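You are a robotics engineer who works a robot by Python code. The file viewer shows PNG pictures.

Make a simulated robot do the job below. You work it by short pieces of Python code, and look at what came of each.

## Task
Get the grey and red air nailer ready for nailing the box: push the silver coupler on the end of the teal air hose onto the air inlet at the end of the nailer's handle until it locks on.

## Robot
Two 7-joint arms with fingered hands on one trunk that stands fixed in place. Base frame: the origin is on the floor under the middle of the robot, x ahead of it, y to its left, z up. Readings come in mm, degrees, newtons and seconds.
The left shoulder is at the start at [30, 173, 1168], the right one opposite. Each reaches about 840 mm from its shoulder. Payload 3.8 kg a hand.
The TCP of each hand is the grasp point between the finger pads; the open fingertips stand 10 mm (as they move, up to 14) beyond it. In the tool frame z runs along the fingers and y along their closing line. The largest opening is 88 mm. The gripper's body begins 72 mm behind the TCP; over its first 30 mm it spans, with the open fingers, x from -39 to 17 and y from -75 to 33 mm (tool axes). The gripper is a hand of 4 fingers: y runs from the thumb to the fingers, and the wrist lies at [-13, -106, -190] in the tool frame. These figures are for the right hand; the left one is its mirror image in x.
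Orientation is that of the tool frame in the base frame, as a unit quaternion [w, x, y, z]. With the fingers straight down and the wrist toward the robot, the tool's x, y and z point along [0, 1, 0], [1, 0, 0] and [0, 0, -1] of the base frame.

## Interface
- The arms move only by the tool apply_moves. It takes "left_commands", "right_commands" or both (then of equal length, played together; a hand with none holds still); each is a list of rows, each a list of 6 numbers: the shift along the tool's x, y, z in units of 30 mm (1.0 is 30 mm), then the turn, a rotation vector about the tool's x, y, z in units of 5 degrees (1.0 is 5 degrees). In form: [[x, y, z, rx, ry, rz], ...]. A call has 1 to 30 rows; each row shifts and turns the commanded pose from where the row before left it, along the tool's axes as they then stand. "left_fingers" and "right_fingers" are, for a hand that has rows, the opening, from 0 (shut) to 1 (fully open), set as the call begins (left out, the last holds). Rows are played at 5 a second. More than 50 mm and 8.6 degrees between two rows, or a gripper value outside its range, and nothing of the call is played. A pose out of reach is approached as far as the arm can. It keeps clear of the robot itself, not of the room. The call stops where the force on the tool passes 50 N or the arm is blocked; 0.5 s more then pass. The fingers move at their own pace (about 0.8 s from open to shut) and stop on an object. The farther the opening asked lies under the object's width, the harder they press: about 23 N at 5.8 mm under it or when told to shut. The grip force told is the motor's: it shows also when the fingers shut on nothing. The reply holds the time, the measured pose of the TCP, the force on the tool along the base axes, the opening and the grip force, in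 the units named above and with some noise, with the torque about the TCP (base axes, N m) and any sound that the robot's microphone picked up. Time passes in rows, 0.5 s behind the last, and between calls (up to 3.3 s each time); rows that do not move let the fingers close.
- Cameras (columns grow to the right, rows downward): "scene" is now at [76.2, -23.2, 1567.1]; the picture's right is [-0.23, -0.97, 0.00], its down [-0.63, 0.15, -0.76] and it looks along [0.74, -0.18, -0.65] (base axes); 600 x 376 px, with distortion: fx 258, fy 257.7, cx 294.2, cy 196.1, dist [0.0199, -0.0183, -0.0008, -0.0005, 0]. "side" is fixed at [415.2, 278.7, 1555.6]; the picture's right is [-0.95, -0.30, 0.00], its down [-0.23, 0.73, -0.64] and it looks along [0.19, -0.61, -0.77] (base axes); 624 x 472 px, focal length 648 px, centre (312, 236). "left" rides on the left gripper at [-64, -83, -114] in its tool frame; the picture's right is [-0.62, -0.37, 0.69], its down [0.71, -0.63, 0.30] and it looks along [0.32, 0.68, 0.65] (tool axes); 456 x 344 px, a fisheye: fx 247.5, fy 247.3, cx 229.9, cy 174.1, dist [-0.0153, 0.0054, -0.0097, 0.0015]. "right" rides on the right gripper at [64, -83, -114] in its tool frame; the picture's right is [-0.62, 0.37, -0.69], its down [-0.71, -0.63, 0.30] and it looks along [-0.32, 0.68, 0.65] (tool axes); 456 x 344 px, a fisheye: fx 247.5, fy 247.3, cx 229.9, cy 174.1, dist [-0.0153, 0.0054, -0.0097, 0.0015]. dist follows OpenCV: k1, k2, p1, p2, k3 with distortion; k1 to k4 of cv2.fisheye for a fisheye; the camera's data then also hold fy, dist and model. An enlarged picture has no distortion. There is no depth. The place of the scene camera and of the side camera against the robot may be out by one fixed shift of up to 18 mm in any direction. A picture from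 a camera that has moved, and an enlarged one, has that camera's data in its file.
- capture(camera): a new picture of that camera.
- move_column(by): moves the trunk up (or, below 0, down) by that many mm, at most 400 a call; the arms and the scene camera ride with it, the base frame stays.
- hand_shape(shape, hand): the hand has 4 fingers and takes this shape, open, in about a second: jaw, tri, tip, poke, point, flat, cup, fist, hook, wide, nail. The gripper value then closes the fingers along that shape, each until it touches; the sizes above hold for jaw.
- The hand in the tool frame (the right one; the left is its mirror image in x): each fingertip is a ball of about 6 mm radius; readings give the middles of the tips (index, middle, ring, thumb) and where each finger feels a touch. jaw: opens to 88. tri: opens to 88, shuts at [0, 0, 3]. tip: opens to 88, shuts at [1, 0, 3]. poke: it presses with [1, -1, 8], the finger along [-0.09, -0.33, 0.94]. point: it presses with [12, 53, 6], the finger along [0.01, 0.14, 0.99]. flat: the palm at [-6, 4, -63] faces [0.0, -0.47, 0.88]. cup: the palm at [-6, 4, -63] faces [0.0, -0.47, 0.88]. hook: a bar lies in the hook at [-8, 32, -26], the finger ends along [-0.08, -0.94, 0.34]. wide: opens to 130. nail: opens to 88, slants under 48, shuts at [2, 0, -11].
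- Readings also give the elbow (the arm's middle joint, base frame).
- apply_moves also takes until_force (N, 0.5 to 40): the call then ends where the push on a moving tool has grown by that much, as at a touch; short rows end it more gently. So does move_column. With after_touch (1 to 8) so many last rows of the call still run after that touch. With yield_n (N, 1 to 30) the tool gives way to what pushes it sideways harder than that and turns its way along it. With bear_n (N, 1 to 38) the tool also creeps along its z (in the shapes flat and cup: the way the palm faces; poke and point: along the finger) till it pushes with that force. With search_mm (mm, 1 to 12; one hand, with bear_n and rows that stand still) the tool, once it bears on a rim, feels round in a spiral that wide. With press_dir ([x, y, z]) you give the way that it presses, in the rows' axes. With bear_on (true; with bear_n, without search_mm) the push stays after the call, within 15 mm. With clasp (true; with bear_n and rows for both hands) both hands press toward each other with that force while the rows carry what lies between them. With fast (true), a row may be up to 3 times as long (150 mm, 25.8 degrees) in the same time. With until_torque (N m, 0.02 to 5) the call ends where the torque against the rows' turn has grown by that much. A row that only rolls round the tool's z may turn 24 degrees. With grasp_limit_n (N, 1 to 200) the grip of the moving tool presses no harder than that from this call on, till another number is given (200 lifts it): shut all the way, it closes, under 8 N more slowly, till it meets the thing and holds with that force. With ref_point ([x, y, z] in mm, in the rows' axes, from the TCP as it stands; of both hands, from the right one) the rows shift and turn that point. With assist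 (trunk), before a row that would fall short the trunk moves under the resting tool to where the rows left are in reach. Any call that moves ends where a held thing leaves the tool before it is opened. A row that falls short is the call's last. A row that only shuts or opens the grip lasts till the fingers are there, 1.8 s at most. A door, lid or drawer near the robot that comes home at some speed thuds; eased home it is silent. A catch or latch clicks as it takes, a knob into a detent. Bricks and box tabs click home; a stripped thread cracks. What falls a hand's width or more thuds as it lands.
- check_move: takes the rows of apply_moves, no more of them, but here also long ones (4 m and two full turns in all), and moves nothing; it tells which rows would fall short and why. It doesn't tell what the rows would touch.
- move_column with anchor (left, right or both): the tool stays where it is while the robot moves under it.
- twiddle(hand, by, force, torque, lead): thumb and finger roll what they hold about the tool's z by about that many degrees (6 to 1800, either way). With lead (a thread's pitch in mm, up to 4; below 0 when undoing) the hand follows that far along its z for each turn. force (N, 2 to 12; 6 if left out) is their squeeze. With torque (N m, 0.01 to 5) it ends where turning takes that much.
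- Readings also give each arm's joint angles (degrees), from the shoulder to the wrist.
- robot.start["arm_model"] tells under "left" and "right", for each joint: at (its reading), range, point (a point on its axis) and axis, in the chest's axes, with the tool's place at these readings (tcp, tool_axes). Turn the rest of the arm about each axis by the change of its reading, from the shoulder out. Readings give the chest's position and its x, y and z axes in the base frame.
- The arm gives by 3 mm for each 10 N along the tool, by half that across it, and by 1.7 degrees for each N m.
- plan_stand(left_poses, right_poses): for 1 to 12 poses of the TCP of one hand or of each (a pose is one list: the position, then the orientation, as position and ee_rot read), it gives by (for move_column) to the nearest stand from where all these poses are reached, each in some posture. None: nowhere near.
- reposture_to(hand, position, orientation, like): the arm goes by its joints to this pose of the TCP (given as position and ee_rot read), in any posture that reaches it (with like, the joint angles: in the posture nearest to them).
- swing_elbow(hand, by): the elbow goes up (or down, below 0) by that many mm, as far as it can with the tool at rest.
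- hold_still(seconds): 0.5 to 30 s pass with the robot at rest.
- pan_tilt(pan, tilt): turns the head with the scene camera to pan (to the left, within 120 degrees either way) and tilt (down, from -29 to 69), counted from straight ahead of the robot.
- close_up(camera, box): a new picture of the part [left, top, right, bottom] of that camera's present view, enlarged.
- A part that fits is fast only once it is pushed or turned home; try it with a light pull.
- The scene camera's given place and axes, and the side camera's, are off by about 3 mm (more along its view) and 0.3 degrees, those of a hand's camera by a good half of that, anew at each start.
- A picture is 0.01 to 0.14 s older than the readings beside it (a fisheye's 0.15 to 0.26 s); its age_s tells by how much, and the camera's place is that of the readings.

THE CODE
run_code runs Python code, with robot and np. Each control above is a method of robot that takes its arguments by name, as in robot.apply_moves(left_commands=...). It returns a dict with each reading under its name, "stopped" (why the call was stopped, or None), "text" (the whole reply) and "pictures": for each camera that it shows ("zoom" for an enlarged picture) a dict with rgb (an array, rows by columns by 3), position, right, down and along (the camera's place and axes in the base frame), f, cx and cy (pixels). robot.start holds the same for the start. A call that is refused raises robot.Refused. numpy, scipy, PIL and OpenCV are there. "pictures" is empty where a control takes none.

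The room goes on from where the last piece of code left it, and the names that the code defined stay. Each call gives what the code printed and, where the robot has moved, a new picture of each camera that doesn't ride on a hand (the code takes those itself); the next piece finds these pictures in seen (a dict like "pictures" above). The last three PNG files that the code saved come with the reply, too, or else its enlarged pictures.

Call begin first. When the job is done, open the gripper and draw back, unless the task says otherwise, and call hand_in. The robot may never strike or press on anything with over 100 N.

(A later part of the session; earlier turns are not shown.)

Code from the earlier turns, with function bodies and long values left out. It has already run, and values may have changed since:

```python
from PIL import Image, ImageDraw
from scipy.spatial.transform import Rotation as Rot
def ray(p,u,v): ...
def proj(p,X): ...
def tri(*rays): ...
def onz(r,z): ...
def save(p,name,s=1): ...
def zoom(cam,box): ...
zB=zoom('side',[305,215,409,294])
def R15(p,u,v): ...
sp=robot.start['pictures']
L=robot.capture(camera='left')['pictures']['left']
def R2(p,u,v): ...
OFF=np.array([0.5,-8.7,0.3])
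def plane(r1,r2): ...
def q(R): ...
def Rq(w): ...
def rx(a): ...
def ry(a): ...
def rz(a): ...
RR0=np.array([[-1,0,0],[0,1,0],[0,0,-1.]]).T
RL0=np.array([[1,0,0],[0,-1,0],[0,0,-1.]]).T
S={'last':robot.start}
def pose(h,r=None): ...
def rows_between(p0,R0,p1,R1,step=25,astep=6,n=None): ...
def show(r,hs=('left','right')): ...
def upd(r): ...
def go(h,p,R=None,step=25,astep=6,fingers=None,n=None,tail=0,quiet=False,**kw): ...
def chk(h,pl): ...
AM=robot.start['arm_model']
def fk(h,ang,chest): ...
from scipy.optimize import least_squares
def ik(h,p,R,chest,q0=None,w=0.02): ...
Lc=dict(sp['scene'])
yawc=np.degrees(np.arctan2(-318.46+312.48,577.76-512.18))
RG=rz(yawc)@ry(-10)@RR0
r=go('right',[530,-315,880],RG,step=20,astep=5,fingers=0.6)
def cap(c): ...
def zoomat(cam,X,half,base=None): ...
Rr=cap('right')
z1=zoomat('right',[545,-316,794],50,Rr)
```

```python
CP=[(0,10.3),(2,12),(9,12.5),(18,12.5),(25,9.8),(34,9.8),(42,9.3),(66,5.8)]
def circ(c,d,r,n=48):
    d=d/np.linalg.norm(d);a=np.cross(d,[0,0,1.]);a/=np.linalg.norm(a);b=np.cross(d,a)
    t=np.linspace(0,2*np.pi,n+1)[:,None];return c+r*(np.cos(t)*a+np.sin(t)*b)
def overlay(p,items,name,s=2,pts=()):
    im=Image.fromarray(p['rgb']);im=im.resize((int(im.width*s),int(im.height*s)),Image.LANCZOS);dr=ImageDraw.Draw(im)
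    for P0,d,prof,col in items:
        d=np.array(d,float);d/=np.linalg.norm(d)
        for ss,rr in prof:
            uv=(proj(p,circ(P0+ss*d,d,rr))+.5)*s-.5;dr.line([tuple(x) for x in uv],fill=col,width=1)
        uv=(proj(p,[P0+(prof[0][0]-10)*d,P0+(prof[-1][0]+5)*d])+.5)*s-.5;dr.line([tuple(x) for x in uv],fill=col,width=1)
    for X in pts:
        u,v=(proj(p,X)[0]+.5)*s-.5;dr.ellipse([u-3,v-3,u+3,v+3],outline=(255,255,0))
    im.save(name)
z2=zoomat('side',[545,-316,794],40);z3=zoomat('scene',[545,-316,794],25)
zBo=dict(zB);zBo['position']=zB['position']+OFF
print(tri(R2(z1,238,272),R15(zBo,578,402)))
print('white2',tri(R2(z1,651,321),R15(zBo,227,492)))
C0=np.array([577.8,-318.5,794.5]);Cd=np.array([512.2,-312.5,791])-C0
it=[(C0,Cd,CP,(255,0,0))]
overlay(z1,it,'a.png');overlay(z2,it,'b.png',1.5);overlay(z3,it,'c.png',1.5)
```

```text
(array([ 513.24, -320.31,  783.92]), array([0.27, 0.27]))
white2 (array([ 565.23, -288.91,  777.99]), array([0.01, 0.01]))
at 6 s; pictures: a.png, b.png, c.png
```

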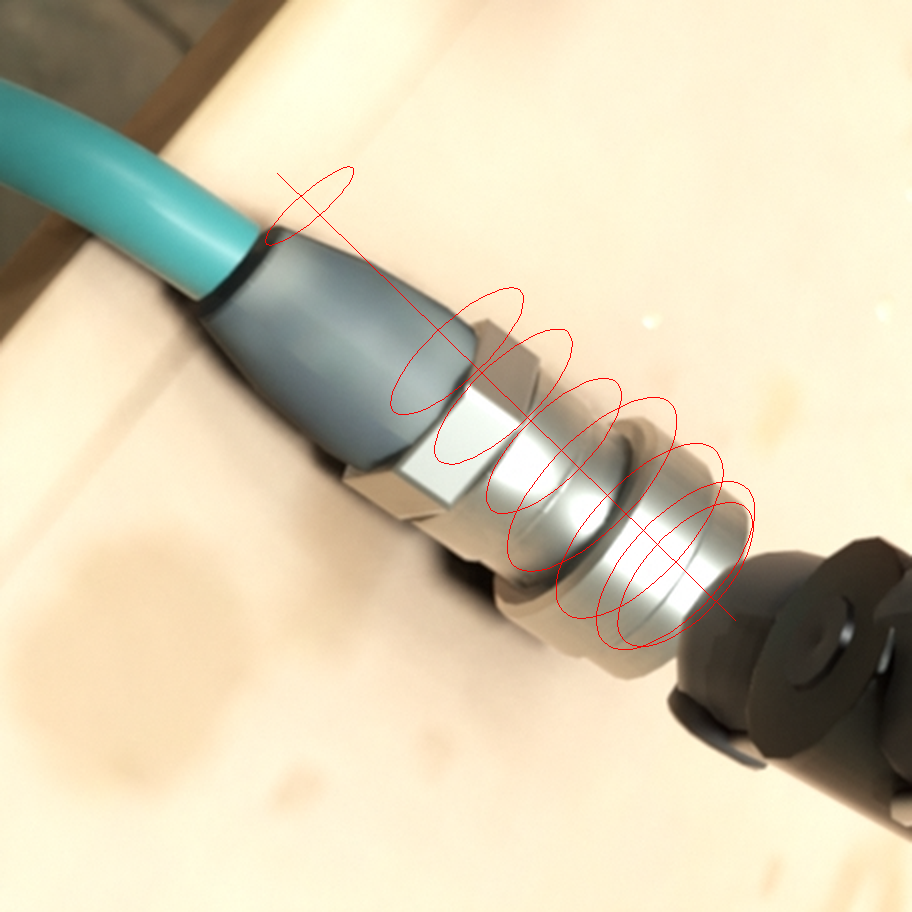

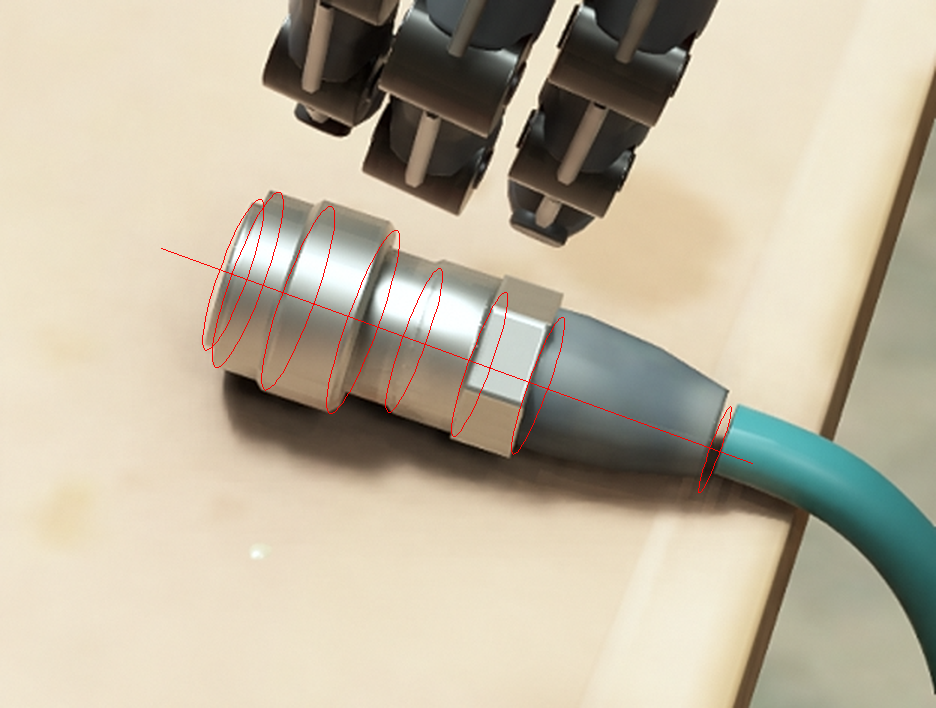

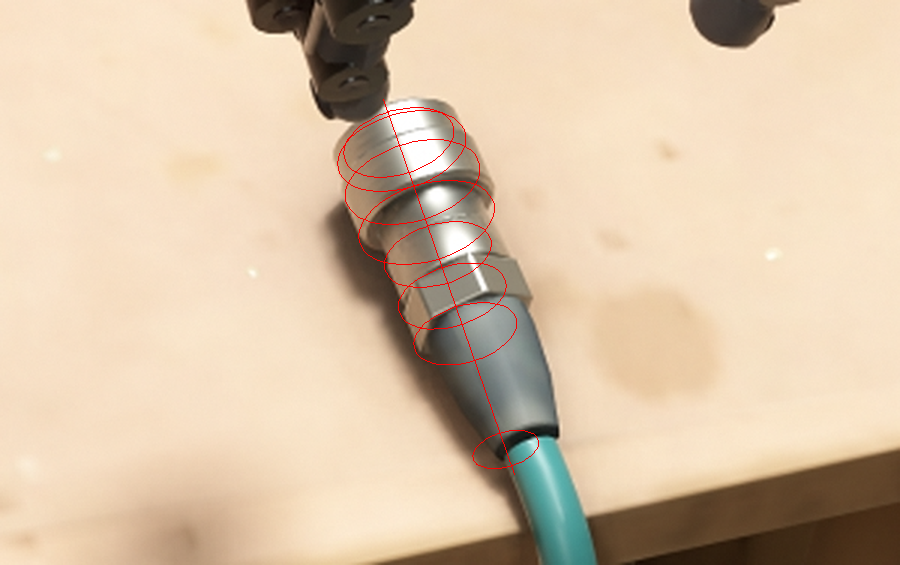

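```python
hx={'Af':((521,425),(406,304),(469,255)),'Ar':((468,386),(448,316),(485,291)),'Bf':((539,358),(388,365),(414,279)),'Br':((486,320),(431,378),(428,316)),'Cf':((452,506),(416,281),(518,259)),'Cr':((397,467),(459,293),(532,296)),'sl':((568,509),(306.5,311.5),(428,216)),'hose':((238,272),(578,402),(529,445)),'w2':((651,321),(227,492),(252,272))}
H={}
for k,(a,b,c) in hx.items():
    H[k]=tri(R2(z1,*a),R15(zBo,*b))[0]
    print(k,*tri(R2(z1,*a),R15(zBo,*b)),'|',*tri(R2(z1,*a),R15(z3,*c)),'|',*tri(R15(zBo,*b),R15(z3,*c)))
cf=H['Bf']+H['Cf']-H['Af'];cr=H['Br']+H['Cr']-H['Ar'];print(cf,cr,np.linalg.norm(cf-H['Af']))
d=H['hose']-H['sl'];d/=np.linalg.norm(d);print(d*100)
C0=H['sl']-18*d;Cd=d
CP=[(0,11),(2,12.5),(9,13.2),(18,13.2),(25,10.8),(34,10.8),(42,10),(66,5.8)]
it=[(C0,Cd,CP,(255,0,0))]
overlay(z1,it,'a.png');overlay(z2,it,'b.png',1.5)
```

```text
Af [ 543.92 -319.58  799.75] [0.08 0.08] | [ 545.77 -318.91  799.13] [1.24 1.24] | [ 543.27 -316.43  804.28] [0.37 0.37]
Ar [ 536.44 -319.73  798.9 ] [0.23 0.23] | [ 538.01 -318.96  798.38] [1.4 1.4] | [ 536.07 -316.69  803.27] [0.21 0.21]
Bf [ 544.17 -310.2   794.65] [0.08 0.08] | [ 546.2  -309.46  794.24] [1.52 1.52] | [ 543.47 -306.65  800.03] [0.53 0.53]
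Br [ 536.56 -310.45  793.51] [0.21 0.21] | [ 538.64 -309.42  792.86] [1.78 1.78] | [ 536.   -306.49  799.31] [0.31 0.31]
Cf [ 544.73 -329.19  794.33] [0.26 0.26] | [ 546.08 -329.    794.78] [1.17 1.17] | [ 544.19 -326.68  798.48] [0.79 0.79]
Cr [ 537.05 -329.31  793.59] [0.01 0.01] | [ 538.57 -328.8   793.49] [1.32 1.32] | [ 536.59 -326.37  798.01] [0.47 0.47]
sl [ 560.86 -320.08  790.52] [0.05 0.05] | [ 562.87 -319.3   789.39] [1.15 1.15] | [ 560.17 -316.96  794.85] [0.16 0.16]
hose [ 513.24 -320.31  783.92] [0.27 0.27] | [ 514.41 -319.73  784.53] [1.67 1.67] | [ 513.13 -317.26  788.76] [0.48 0.48]
w2 [ 565.23 -288.91  777.99] [0.01 0.01] | [ 566.86 -288.24  777.56] [1.19 1.19] | [ 564.63 -286.28  782.22] [0.36 0.36]
[ 544.99 -319.81  789.22] [ 537.18 -320.03  788.2 ] 10.585322852880589
[-99.05  -0.46 -13.72]
at 6 s; pictures: a.png, b.png
```

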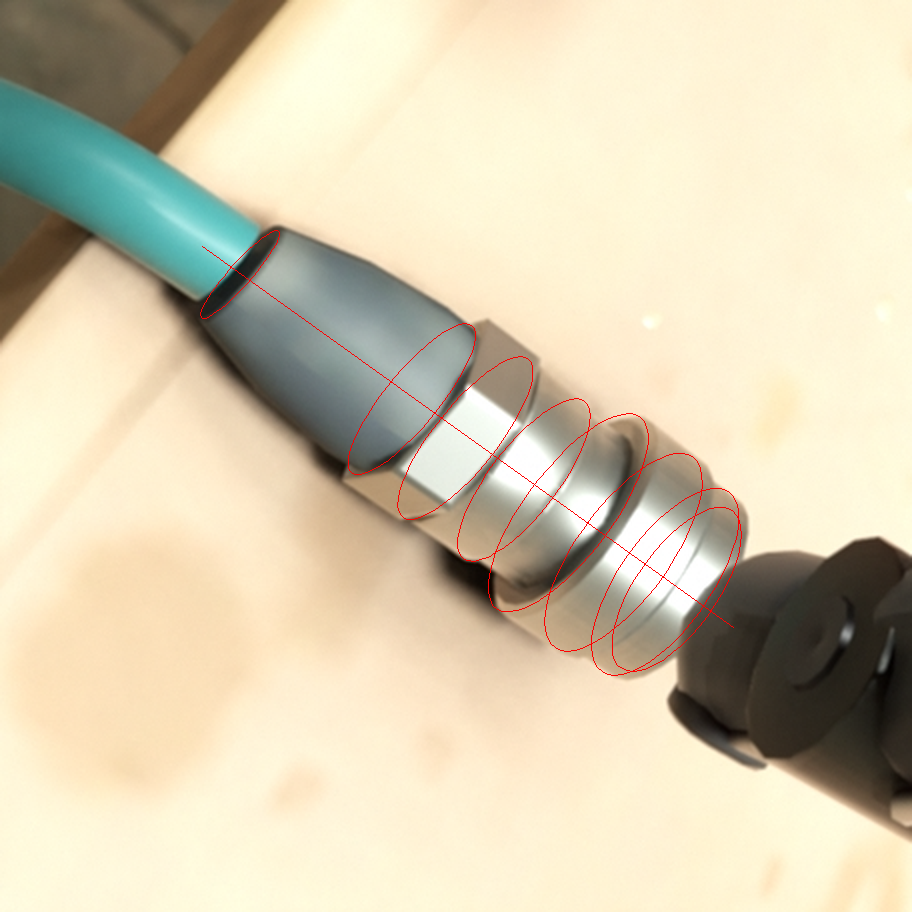

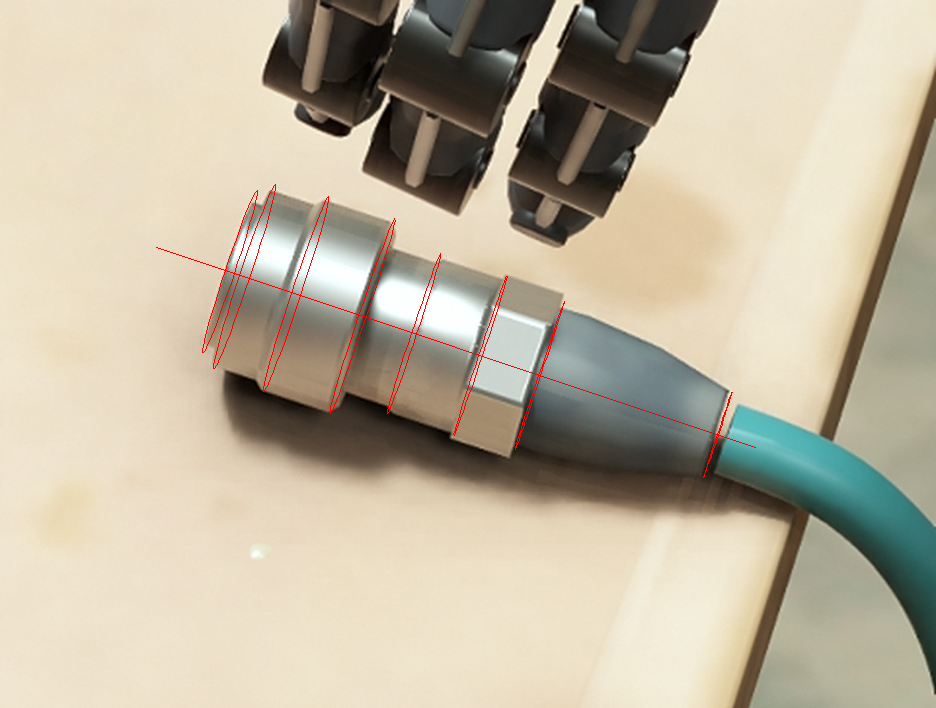

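```python
for f in [0.35,0.22,0.1]:
    r=upd(robot.apply_moves(right_commands=[[0]*6]*3,right_fingers=f));print(f,r['right_gripper_width'],r['right_fingertips'])
r=upd(robot.hand_shape(shape='tri',hand='right'));print(r['right_fingertips'])
for f in [0.5,0.35,0.22]:
    r=upd(robot.apply_moves(right_commands=[[0]*6]*4,right_fingers=f));print(f,r['right_gripper_width'],r['right_fingertips'])
p,R=pose('right');print(p)
save(zoomat('side',p+[0,0,20],60),'a.png',1.5);save(zoomat('scene',p+[0,0,20],35),'b.png',1.5);save(cap('right'),'c.png',2)
```

```text
0.35 30.0 [[5.3, 20.8, 2.9], [-8.8, 21.6, 2.4], [-23.2, 21.5, -0.1], [0.1, -22.2, 1.5]]
0.22 19.0 [[4.6, 15.0, 3.0], [-8.8, 14.7, 4.0], [-22.9, 16.1, -0.4], [0.2, -15.3, 2.0]]
0.1 9.1 [[5.2, 10.2, 3.5], [-9.0, 11.5, 3.3], [-22.7, 11.3, 0.2], [0.2, -10.3, 2.4]]
[[6.9, 47.0, 2.8], [-7.4, 48.9, 4.3], [-20.7, -6.0, -45.1], [0.5, -49.0, 1.4]]
0.5 42.3 [[7.3, 26.6, 3.0], [-6.6, 26.4, 3.4], [-21.2, -5.9, -46.2], [-1.1, -28.1, 2.0]]
0.35 30.3 [[8.8, 20.9, 2.6], [-6.7, 21.1, 4.3], [-21.2, -5.9, -46.9], [-0.6, -22.2, 3.0]]
0.22 18.8 [[7.7, 15.5, 4.2], [-7.1, 15.2, 2.7], [-21.2, -5.9, -46.9], [0.3, -16.3, 2.3]]
[ 528.3 -316.2  878.3]
at 15 s; pictures: scene, side, a.png, b.png, c.png
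```

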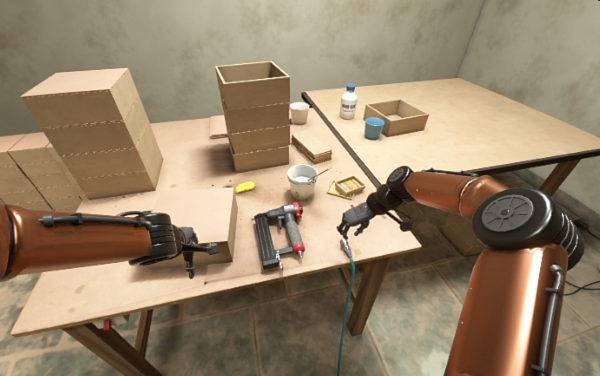

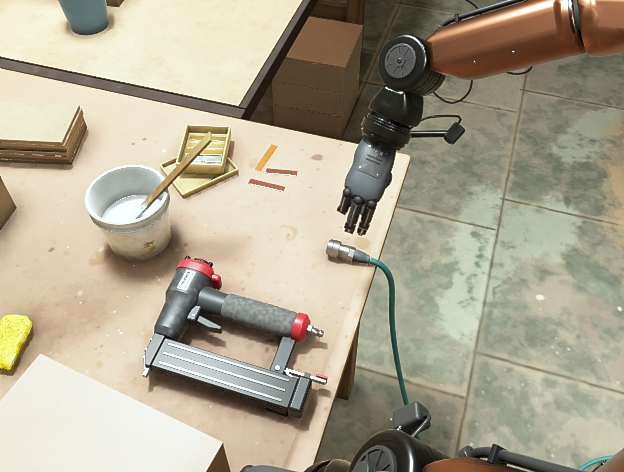

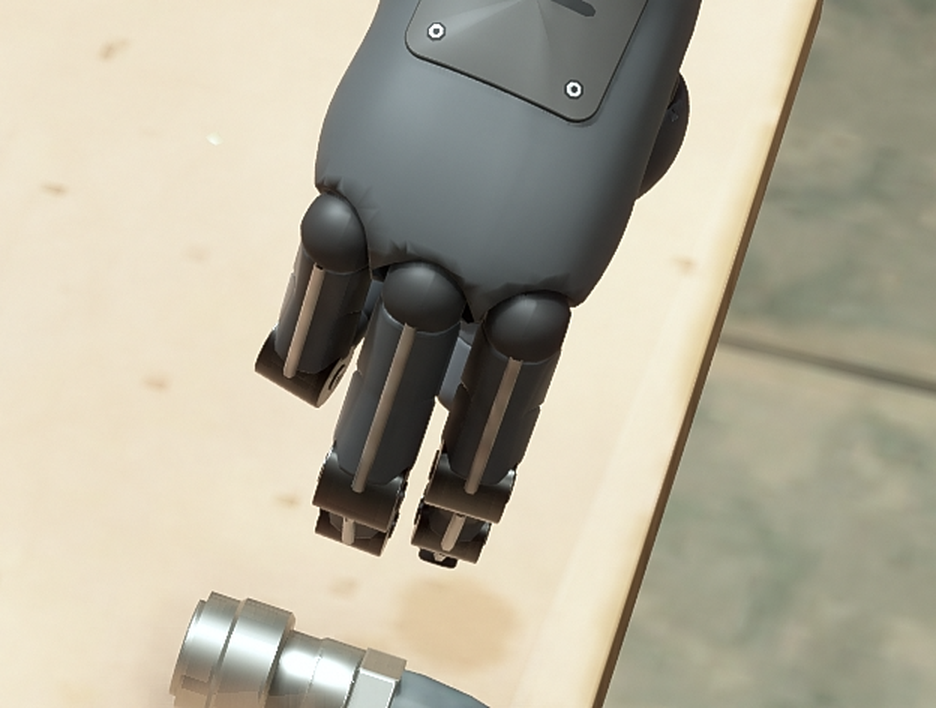

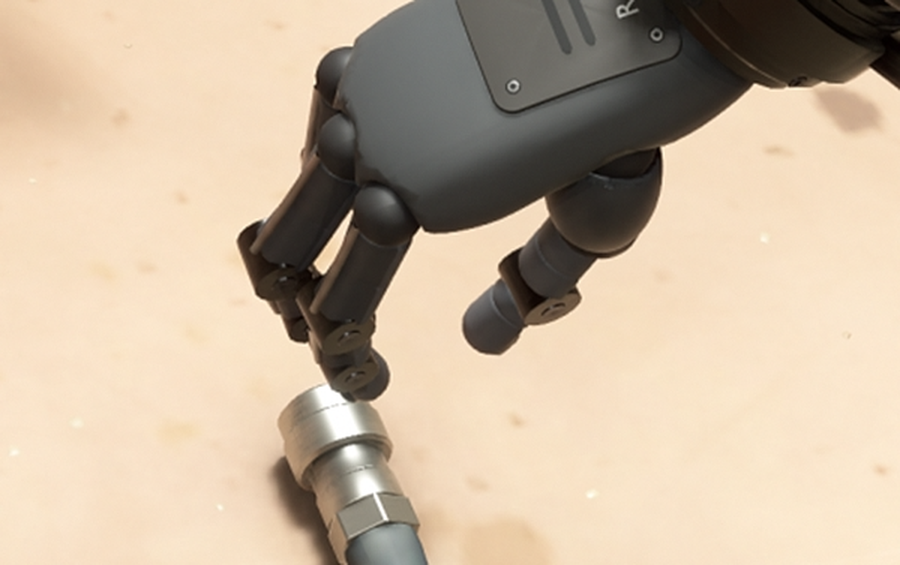

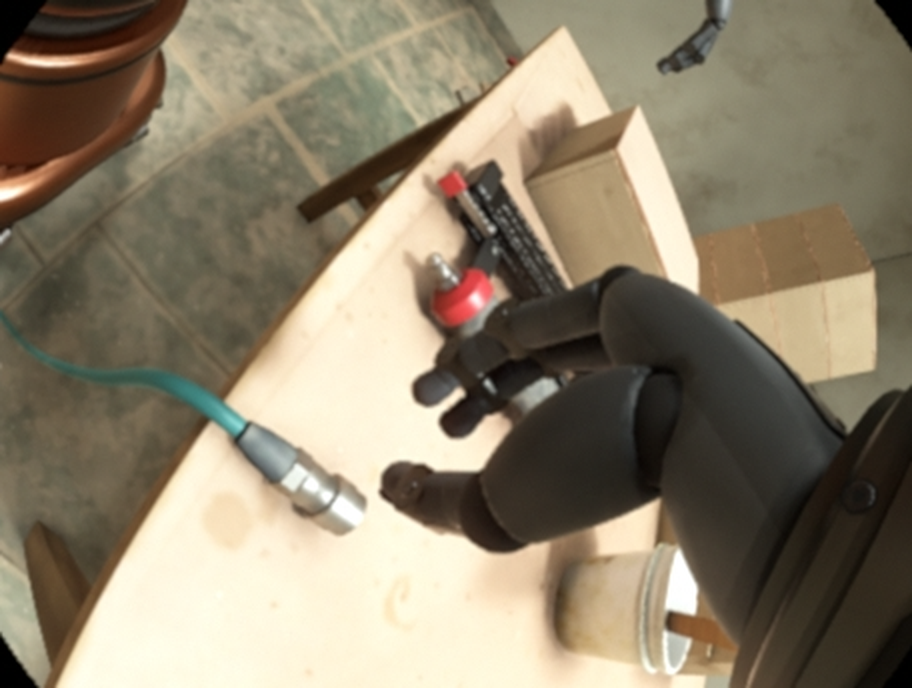

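```python
RG=rz(0.3)@ry(-16)@RR0
r=go('right',[540,-319.5,835],RG,step=12,astep=3,fingers=0.5)
r=go('right',[545,-319.5,812],RG,step=8,tail=2)
def tips(h,r=None):
    r=r or S['last'];p,R=pose(h,r);return p+np.array(r[h+'_fingertips'])@R.T
print(tips('right'))
z4=zoomat('right',[545,-320,800],60);z5=zoomat('side',[545,-320,800],45)
overlay(z4,it,'a.png',2,pts=tips('right'));overlay(z5,it,'b.png',1.5,pts=tips('right'))
```

```text
t 16.7 stopped: None
right p [540.6, -320.6, 834.7] F [-0.1, -1.0, 0.1] T [0.01, -0.02, 0.01] w 42.1 g 0.1
   > right joints allow a turn about the tool's z of: [360.0, -100.0]
t 17.7 stopped: None
right p [545.9, -318.7, 810.9] F [0.3, -0.3, 0.9] T [0.02, -0.03, -0.05] w 42.1 g 0.0
   > left_mean force: [-0.02, 0.06, 0.46]
   > right_mean force: [-0.1, 0.2, -0.05]
   > right joints allow a turn about the tool's z of: [360.0, -100.0]
[[ 539.19 -289.9   804.36]
 [ 552.97 -290.98  809.66]
 [ 553.38 -324.67  861.81]
 [ 546.74 -347.09  808.16]]
at 18 s; pictures: scene, side, a.png, b.png
```

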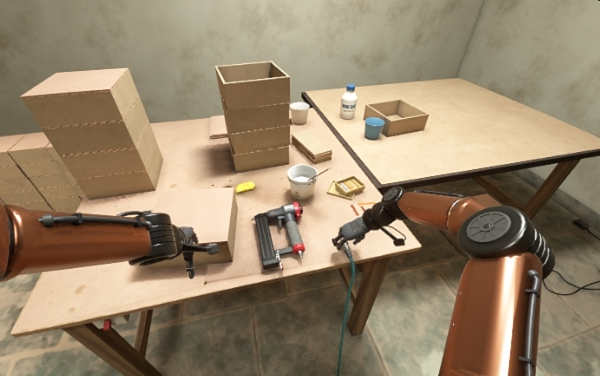

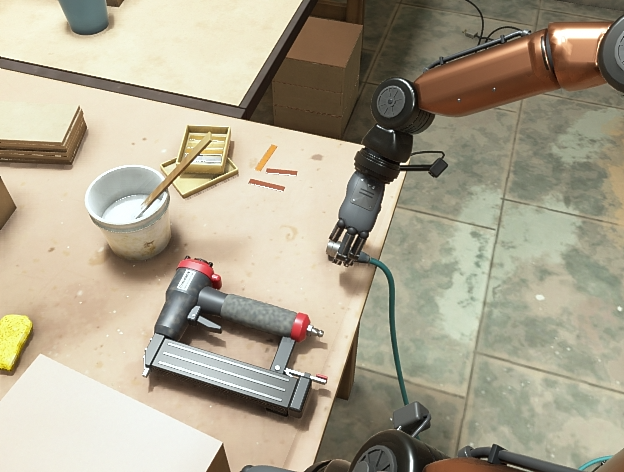

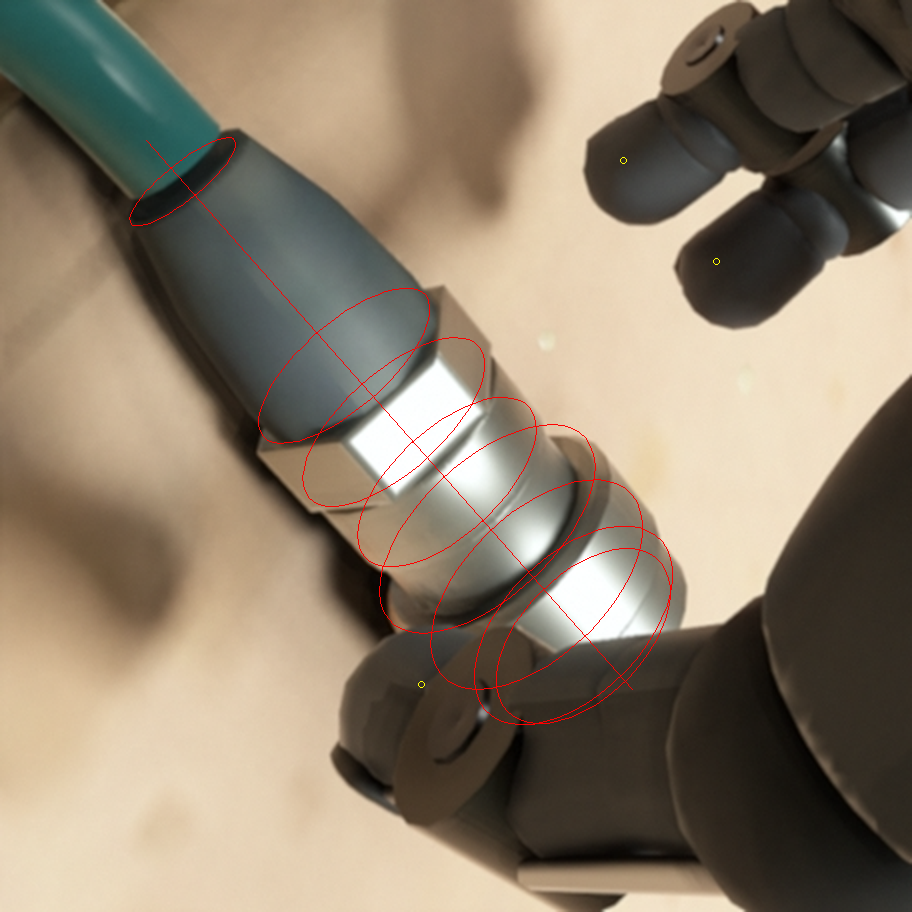

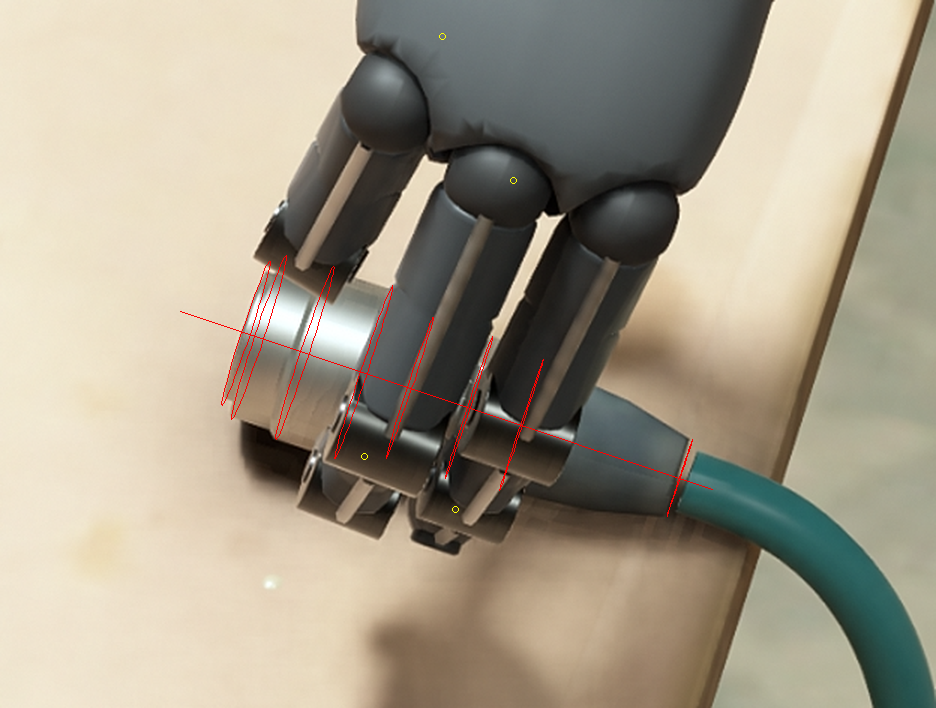

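```python
r=go('right',[546,-319.8,797],RG,step=5,tail=2)
r=go('right',[546,-319.8,783],RG,step=1,until_force=2.5)
print(tips('right'));print(r['text'])
```

```text
t 18.8 stopped: None
right p [545.6, -318.6, 798.4] F [-0.1, 0.2, -0.7] T [0.01, -0.03, 0.0] w 42.1 g 0.0
   > left_mean force: [0.28, -0.55, 0.03]
   > right_mean force: [-0.19, -0.07, -0.55]
   > right joints allow a turn about the tool's z of: [360.0, -100.0]
t 21.2 stopped: stopped in row 9 (right hand): the force on the tool changed by as much as was asked; the commanded pose now lies on the row's line, as far along as the tool got
right p [546.8, -319.4, 791.7] F [0.8, 0.4, 0.4] T [-0.03, -0.01, 0.0] w 43.9 g 0.1
   > right joints allow a turn about the tool's z of: [360.0, -100.0]
   > stopped in row 9 (right hand): the force on the tool changed by as much as was asked; the commanded pose now lies on the row's line, as far along as the tool got
[[ 540.53 -291.91  787.26]
 [ 553.87 -291.68  790.46]
 [ 554.28 -325.37  842.61]
 [ 548.23 -348.39  788.71]]
time: 21.2
left_position: [499.2, 113.3, 949.7]
left_ee_rot: [0.0, 0.707, 0.707, 0.0]
left_wrist_force: [0.9, -0.7, 0.5]
left_torque: [-0.01, -0.02, 0.0]
left_gripper_width: 87.7
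left_gripper_force: 0.0
left_shape: jaw
left_fingertips: [[-5.0, 48.8, 1.6], [9.5, 50.0, 3.1], [22.9, 49.7, -0.8], [-0.3, -49.0, 0.9]]
left_joint angles: [-20.8, 24.6, -11.2, 119.5, -85.4, 18.6, 84.6]
left_elbow: [188.2, 220.8, 1339.9]
right_position: [546.8, -319.4, 791.7]
right_ee_rot: [0.139, -0.001, 0.99, 0.001]
right_wrist_force: [0.8, 0.4, 0.4]
right_torque: [-0.03, -0.01, 0.0]
right_gripper_width: 43.9
right_gripper_force: 0.1
right_shape: tri
right_fingertips: [[7.2, 27.5, 2.6], [-6.5, 27.7, 3.2], [-21.2, -5.9, -46.9], [-0.5, -29.0, 3.2]]
right_joint angles: [44.7, 57.8, 28.6, 71.6, -2.8, 51.2, -125.1]
right_elbow: [249.1, -403.2, 1128.3]
right joints allow a turn about the tool's z of: [360.0, -100.0]
trunk travel left (down, up): [-65.0, 525.0]
chest position: [1.5, -0.8, 1057.4]
chest axes: [[1.0, 0.0, -0.0003], [0.0, 1.0, 0.0001], [0.0003, -0.0001, 1.0]]
head pan, tilt: [-13.5, 40.3]
stopped in row 9 (right hand): the force on the tool changed by as much as was asked; the commanded pose now lies on the row's line, as far along as the tool got
at 21 s; pictures: scene, side
```

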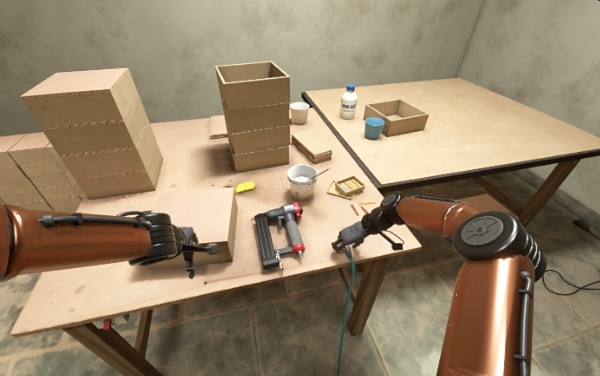

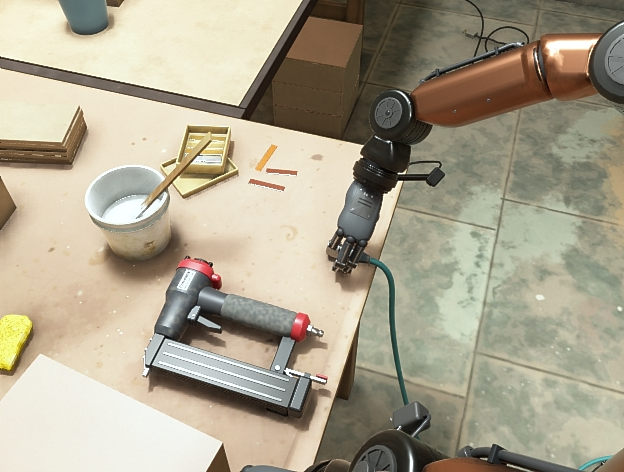

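```python
def rel(h,d,n=1,tail=0,fingers=None,rot=None,quiet=False,**kw):
    p,R=pose(h);R1=R if rot is None else rot@R
    return go(h,p+np.array(d,float),R1,n=n,tail=tail,fingers=fingers,quiet=quiet,**kw)
r=rel('right',[-0.3,0,1.3],tail=2,fingers=0.33)
print(tips('right'))
r=upd(robot.apply_moves(right_commands=[[0]*6]*6,right_fingers=0.0));show(r,('right',));print(r['right_fingertips'])
z4=zoomat('right',[545,-320,793],60);z5=zoomat('scene',[545,-320,800],25)
overlay(z4,it,'a.png',2,pts=tips('right'));save(z5,'b.png',1.5)
```

```text
t 22.3 stopped: None
right p [545.9, -320.8, 794.3] F [-0.2, 0.6, -0.3] T [-0.03, -0.02, 0.01] w 28.2 g 0.2
   > left_mean force: [-0.27, -0.02, 0.42]
   > right_mean force: [0.11, 0.01, 0.23]
   > right joints allow a turn about the tool's z of: [360.0, -100.0]
[[ 539.5  -300.31  790.02]
 [ 552.85 -300.08  792.07]
 [ 553.38 -326.77  845.21]
 [ 546.69 -341.8   792.4 ]]
t 24.2 stopped: None
right p [546.0, -320.9, 794.3] F [-0.6, -1.4, 1.8] T [-0.01, 0.0, 0.02] w 12.7 g 23.1
   > left_mean force: [0.17, 0.11, -0.07]
   > right_mean force: [-0.31, -0.02, 0.62]
   > right_touch: [[7.8, 8.2, 2.9], [-8.0, 9.6, 3.2], -, [-0.3, -11.2, 3.6]]
   > right joints allow a turn about the tool's z of: [360.0, -100.0]
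[[7.4, 11.3, 3.1], [-7.8, 11.3, 3.3], [-21.4, -4.7, -53.5], [0.9, -14.3, 1.9]]
at 24 s; pictures: scene, side, a.png, b.png
```

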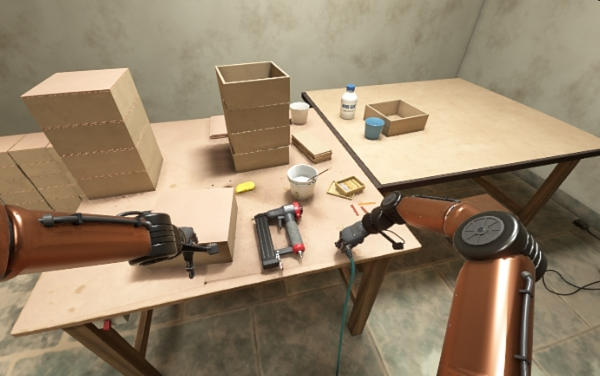

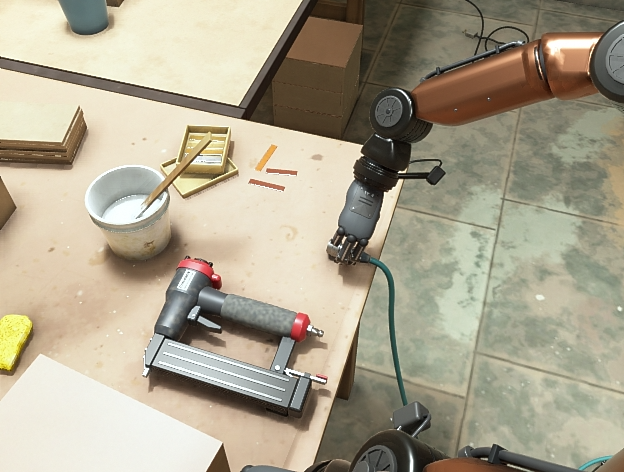

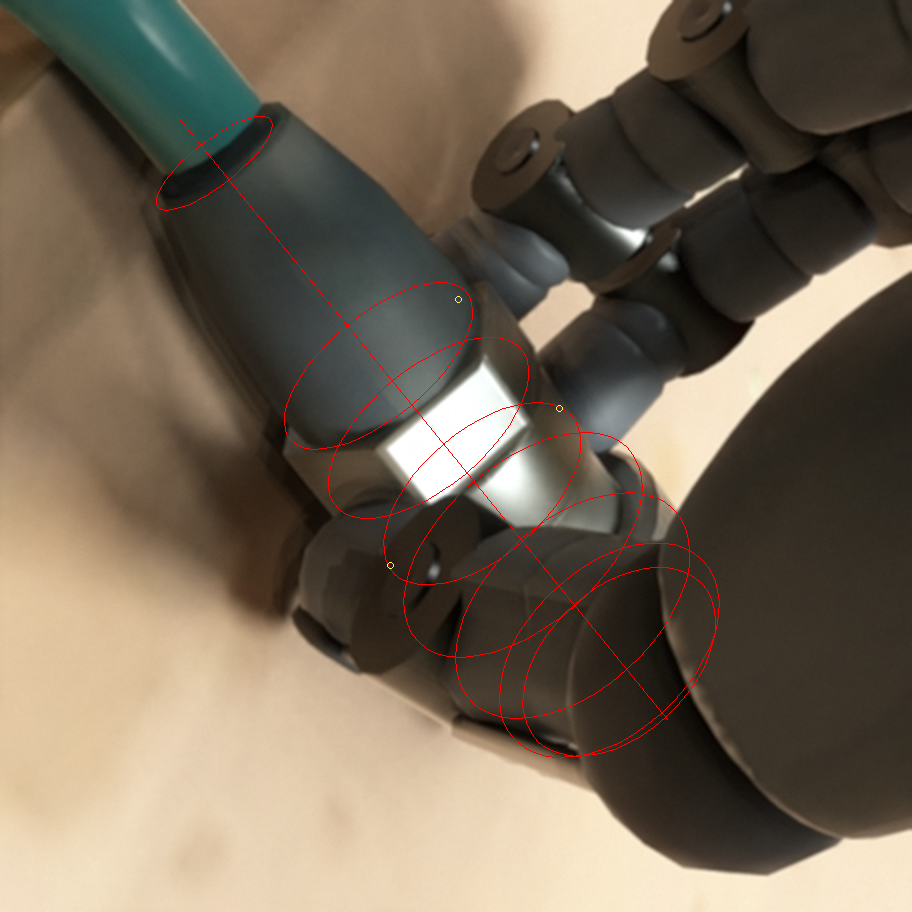

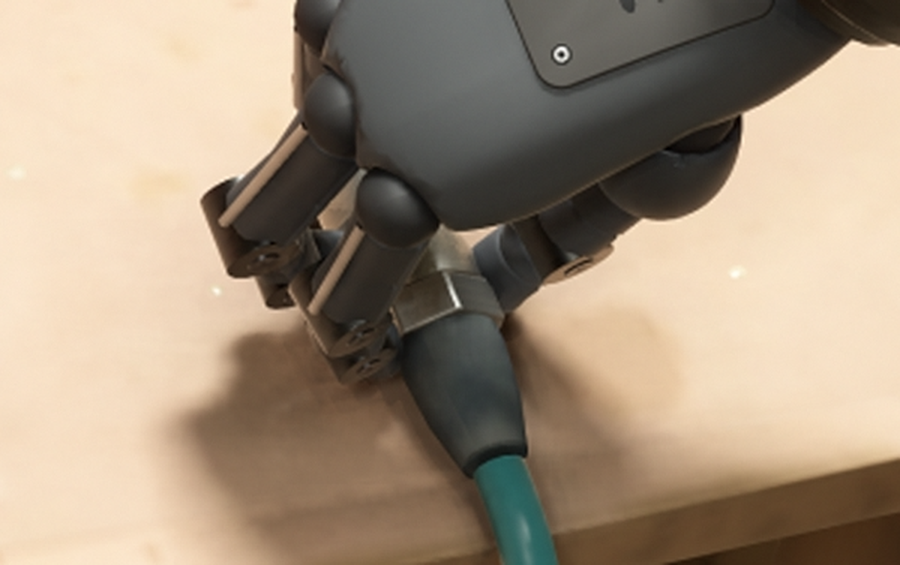

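```python
r=rel('right',[0,0,25],n=6,tail=3)
print(r['right_fingertips'])
p,R=pose('right')
z6=zoomat('right',p,60);z7=zoomat('side',p,45);z8=zoomat('scene',p,25)
save(z6,'a.png',2);save(z7,'b.png',1.5);save(z8,'c.png',1.5)
```

```text
t 26.1 stopped: None
right p [545.3, -319.9, 820.3] F [-0.6, -0.1, -1.1] T [-0.02, 0.0, 0.02] w 12.7 g 23.0
   > left_mean force: [0.15, -0.26, -0.02]
   > right_mean force: [0.24, -0.18, -1.13]
   > right_touch: [[8.2, 7.7, 3.6], [-7.6, 8.7, 3.9], -, [0.8, -11.8, 3.0]]
   > right joints allow a turn about the tool's z of: [360.0, -100.0]
[[7.4, 11.3, 3.1], [-7.8, 11.3, 3.3], [-21.2, -4.0, -55.2], [0.9, -14.3, 1.9]]
at 26 s; pictures: scene, side, a.png, b.png, c.png
```

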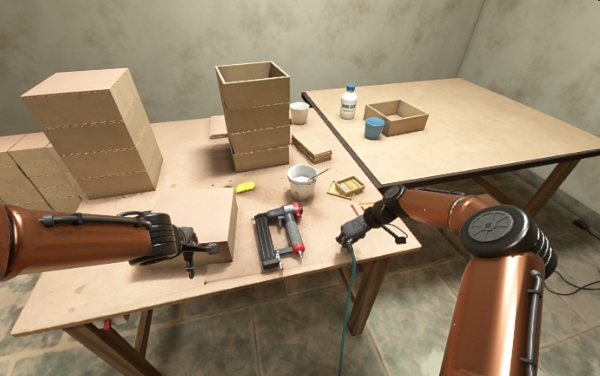

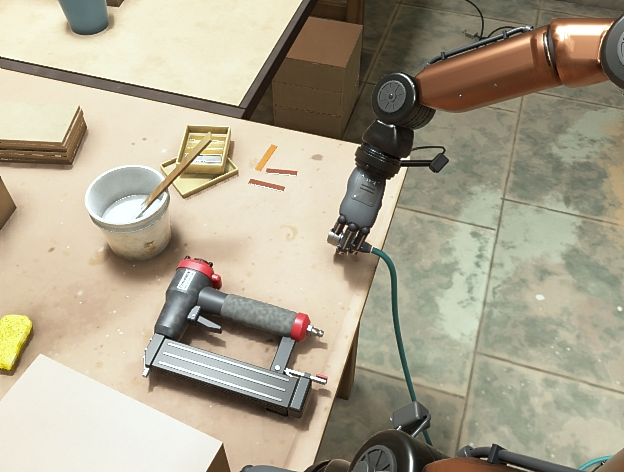

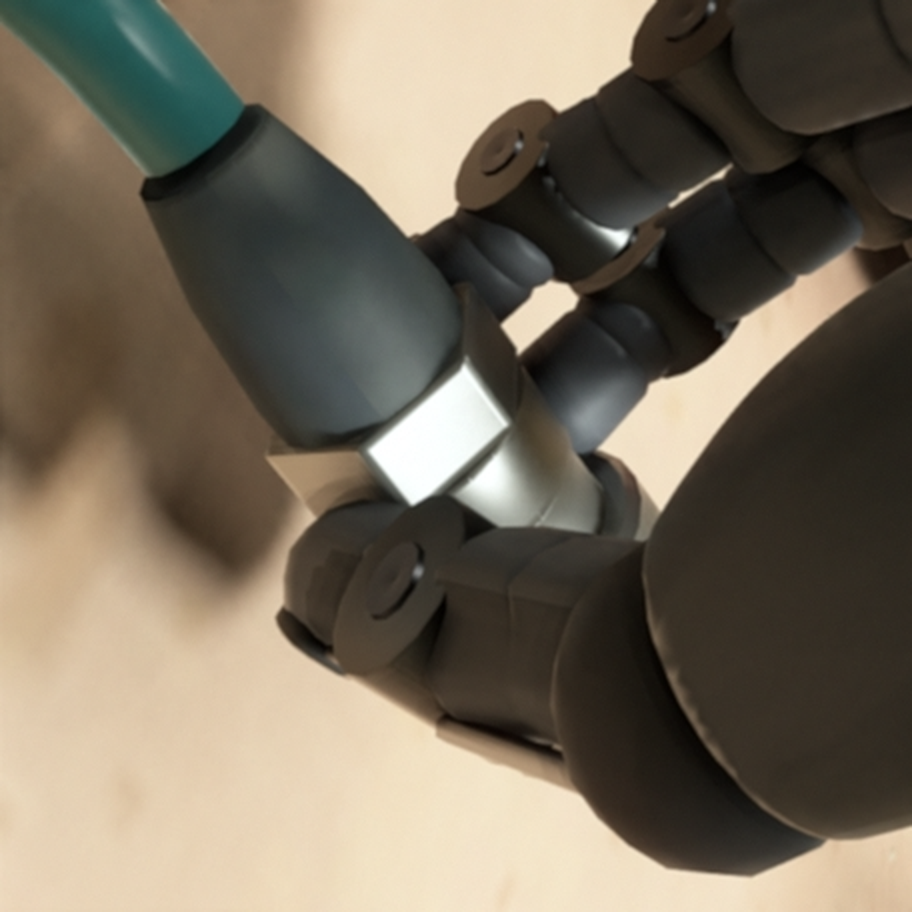

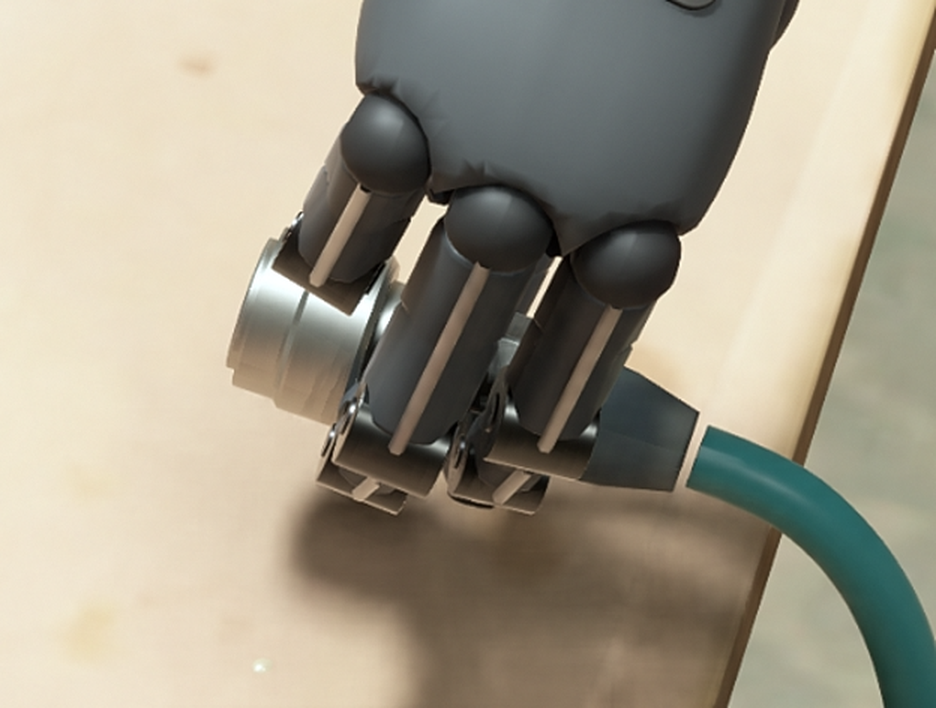

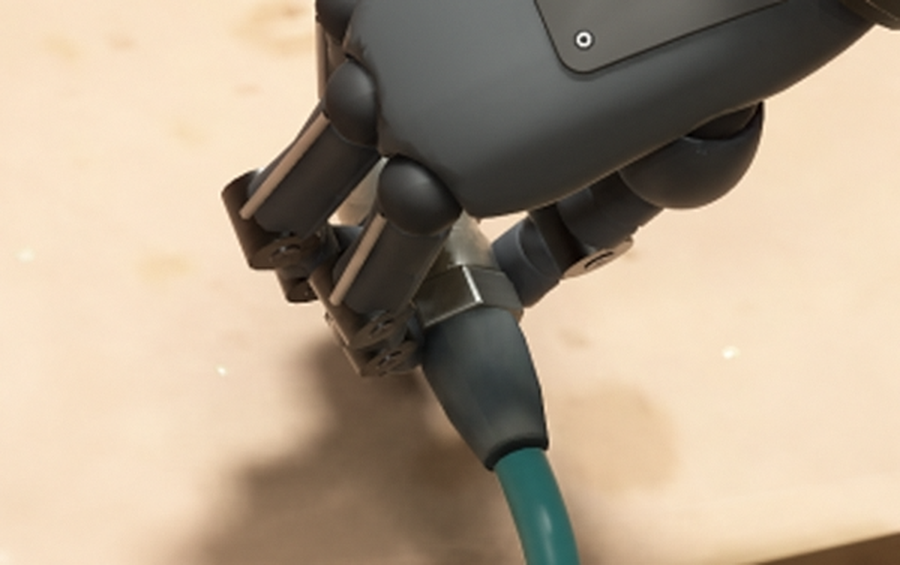

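```python
RI=ry(-10.5)@RR0
r=go('right',[495,-275,825],RI,step=8,astep=2,tail=1)
RLg=ry(-25)@RL0
print(chk('left',[([560,-100,930],RLg),([605,-166,865],RLg),([630,-166,803],RLg)]))
```

```text
t 28.5 stopped: None
right p [494.9, -275.2, 822.9] F [0.1, -0.7, -0.8] T [0.01, -0.07, 0.01] w 12.8 g 22.7
   > right_touch: [[6.3, 8.3, 2.8], [-8.1, 9.6, 5.0], -, [-0.3, -10.7, 2.9]]
   > right joints allow a turn about the tool's z of: [360.0, -120.0]
every row is in reach
left fingertips at the last pose, as now bent (base frame): [[625.0, -215.0, 799.0], [638.0, -216.0, 804.0], [650.0, -216.0, 813.0], [629.0, -116.0, 802.0]]
at 29 s; pictures: scene, side
```

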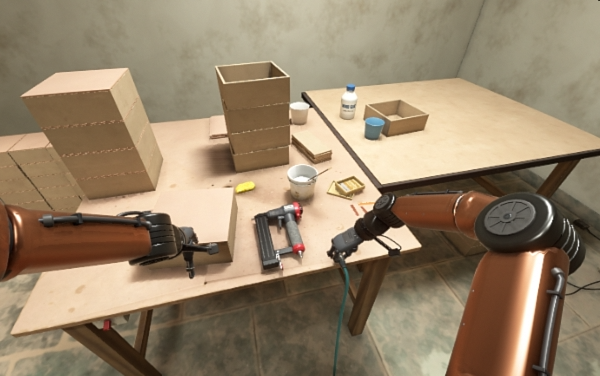

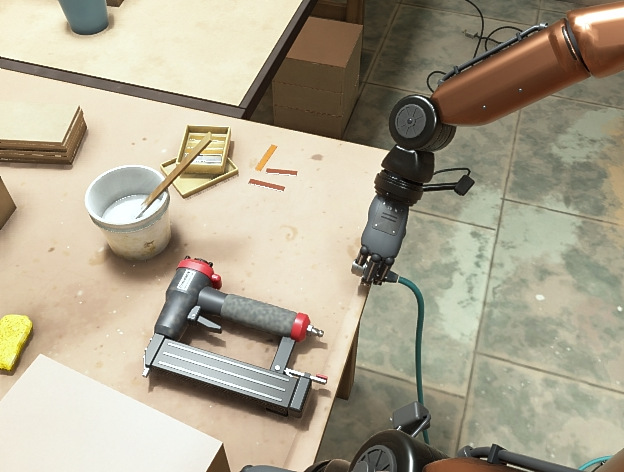

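```python
r=go('left',[560,-100,930],RLg,step=18,astep=5,fingers=0.72)
r=go('left',[608,-166,875],RLg,step=12,tail=2)
print(r['left_joint angles'],r['left_elbow'],r['chest position']);print(tips('left'))
L=cap('left');save(L,'a.png',2)
zl=zoomat('left',[545,-166,804],45,L);save(zl,'b.png',2)
zr=zoomat('right',[555,-166,804],30);save(zr,'c.png',2)
```

```text
t 32.9 stopped: None
left p [560.2, -100.5, 931.0] F [0.2, 0.1, -0.3] T [-0.03, 0.04, 0.01] w 61.4 g 0.0
   > right_touch: [[7.1, 7.1, 2.8], [-6.3, 9.5, 4.0], -, [-1.1, -12.3, 3.3]]
   > left joints allow a turn about the tool's z of: [90.0, -200.0]
t 35.3 stopped: None
left p [607.3, -164.1, 874.5] F [0.5, 1.1, 0.5] T [0.0, 0.04, 0.05] w 61.4 g 0.0
   > left_mean force: [0.17, -0.13, 0.05]
   > right_mean force: [-0.16, -0.32, -1.36]
   > right_touch: [[7.4, 8.3, 3.1], [-6.8, 7.8, 2.9], -, [0.7, -11.9, 3.4]]
   > left joints allow a turn about the tool's z of: [30.0, -150.0]
[-28.0, 67.7, -9.5, 65.8, -138.4, -25.4, 69.7] [308.6, 72.7, 1188.3] [1.6, -0.9, 1057.3]
[[ 603.67 -201.32  869.69]
 [ 616.8  -202.39  874.66]
 [ 628.47 -202.34  884.69]
 [ 607.77 -125.2   872.78]]
at 35 s; pictures: scene, side, a.png, b.png, c.png
```

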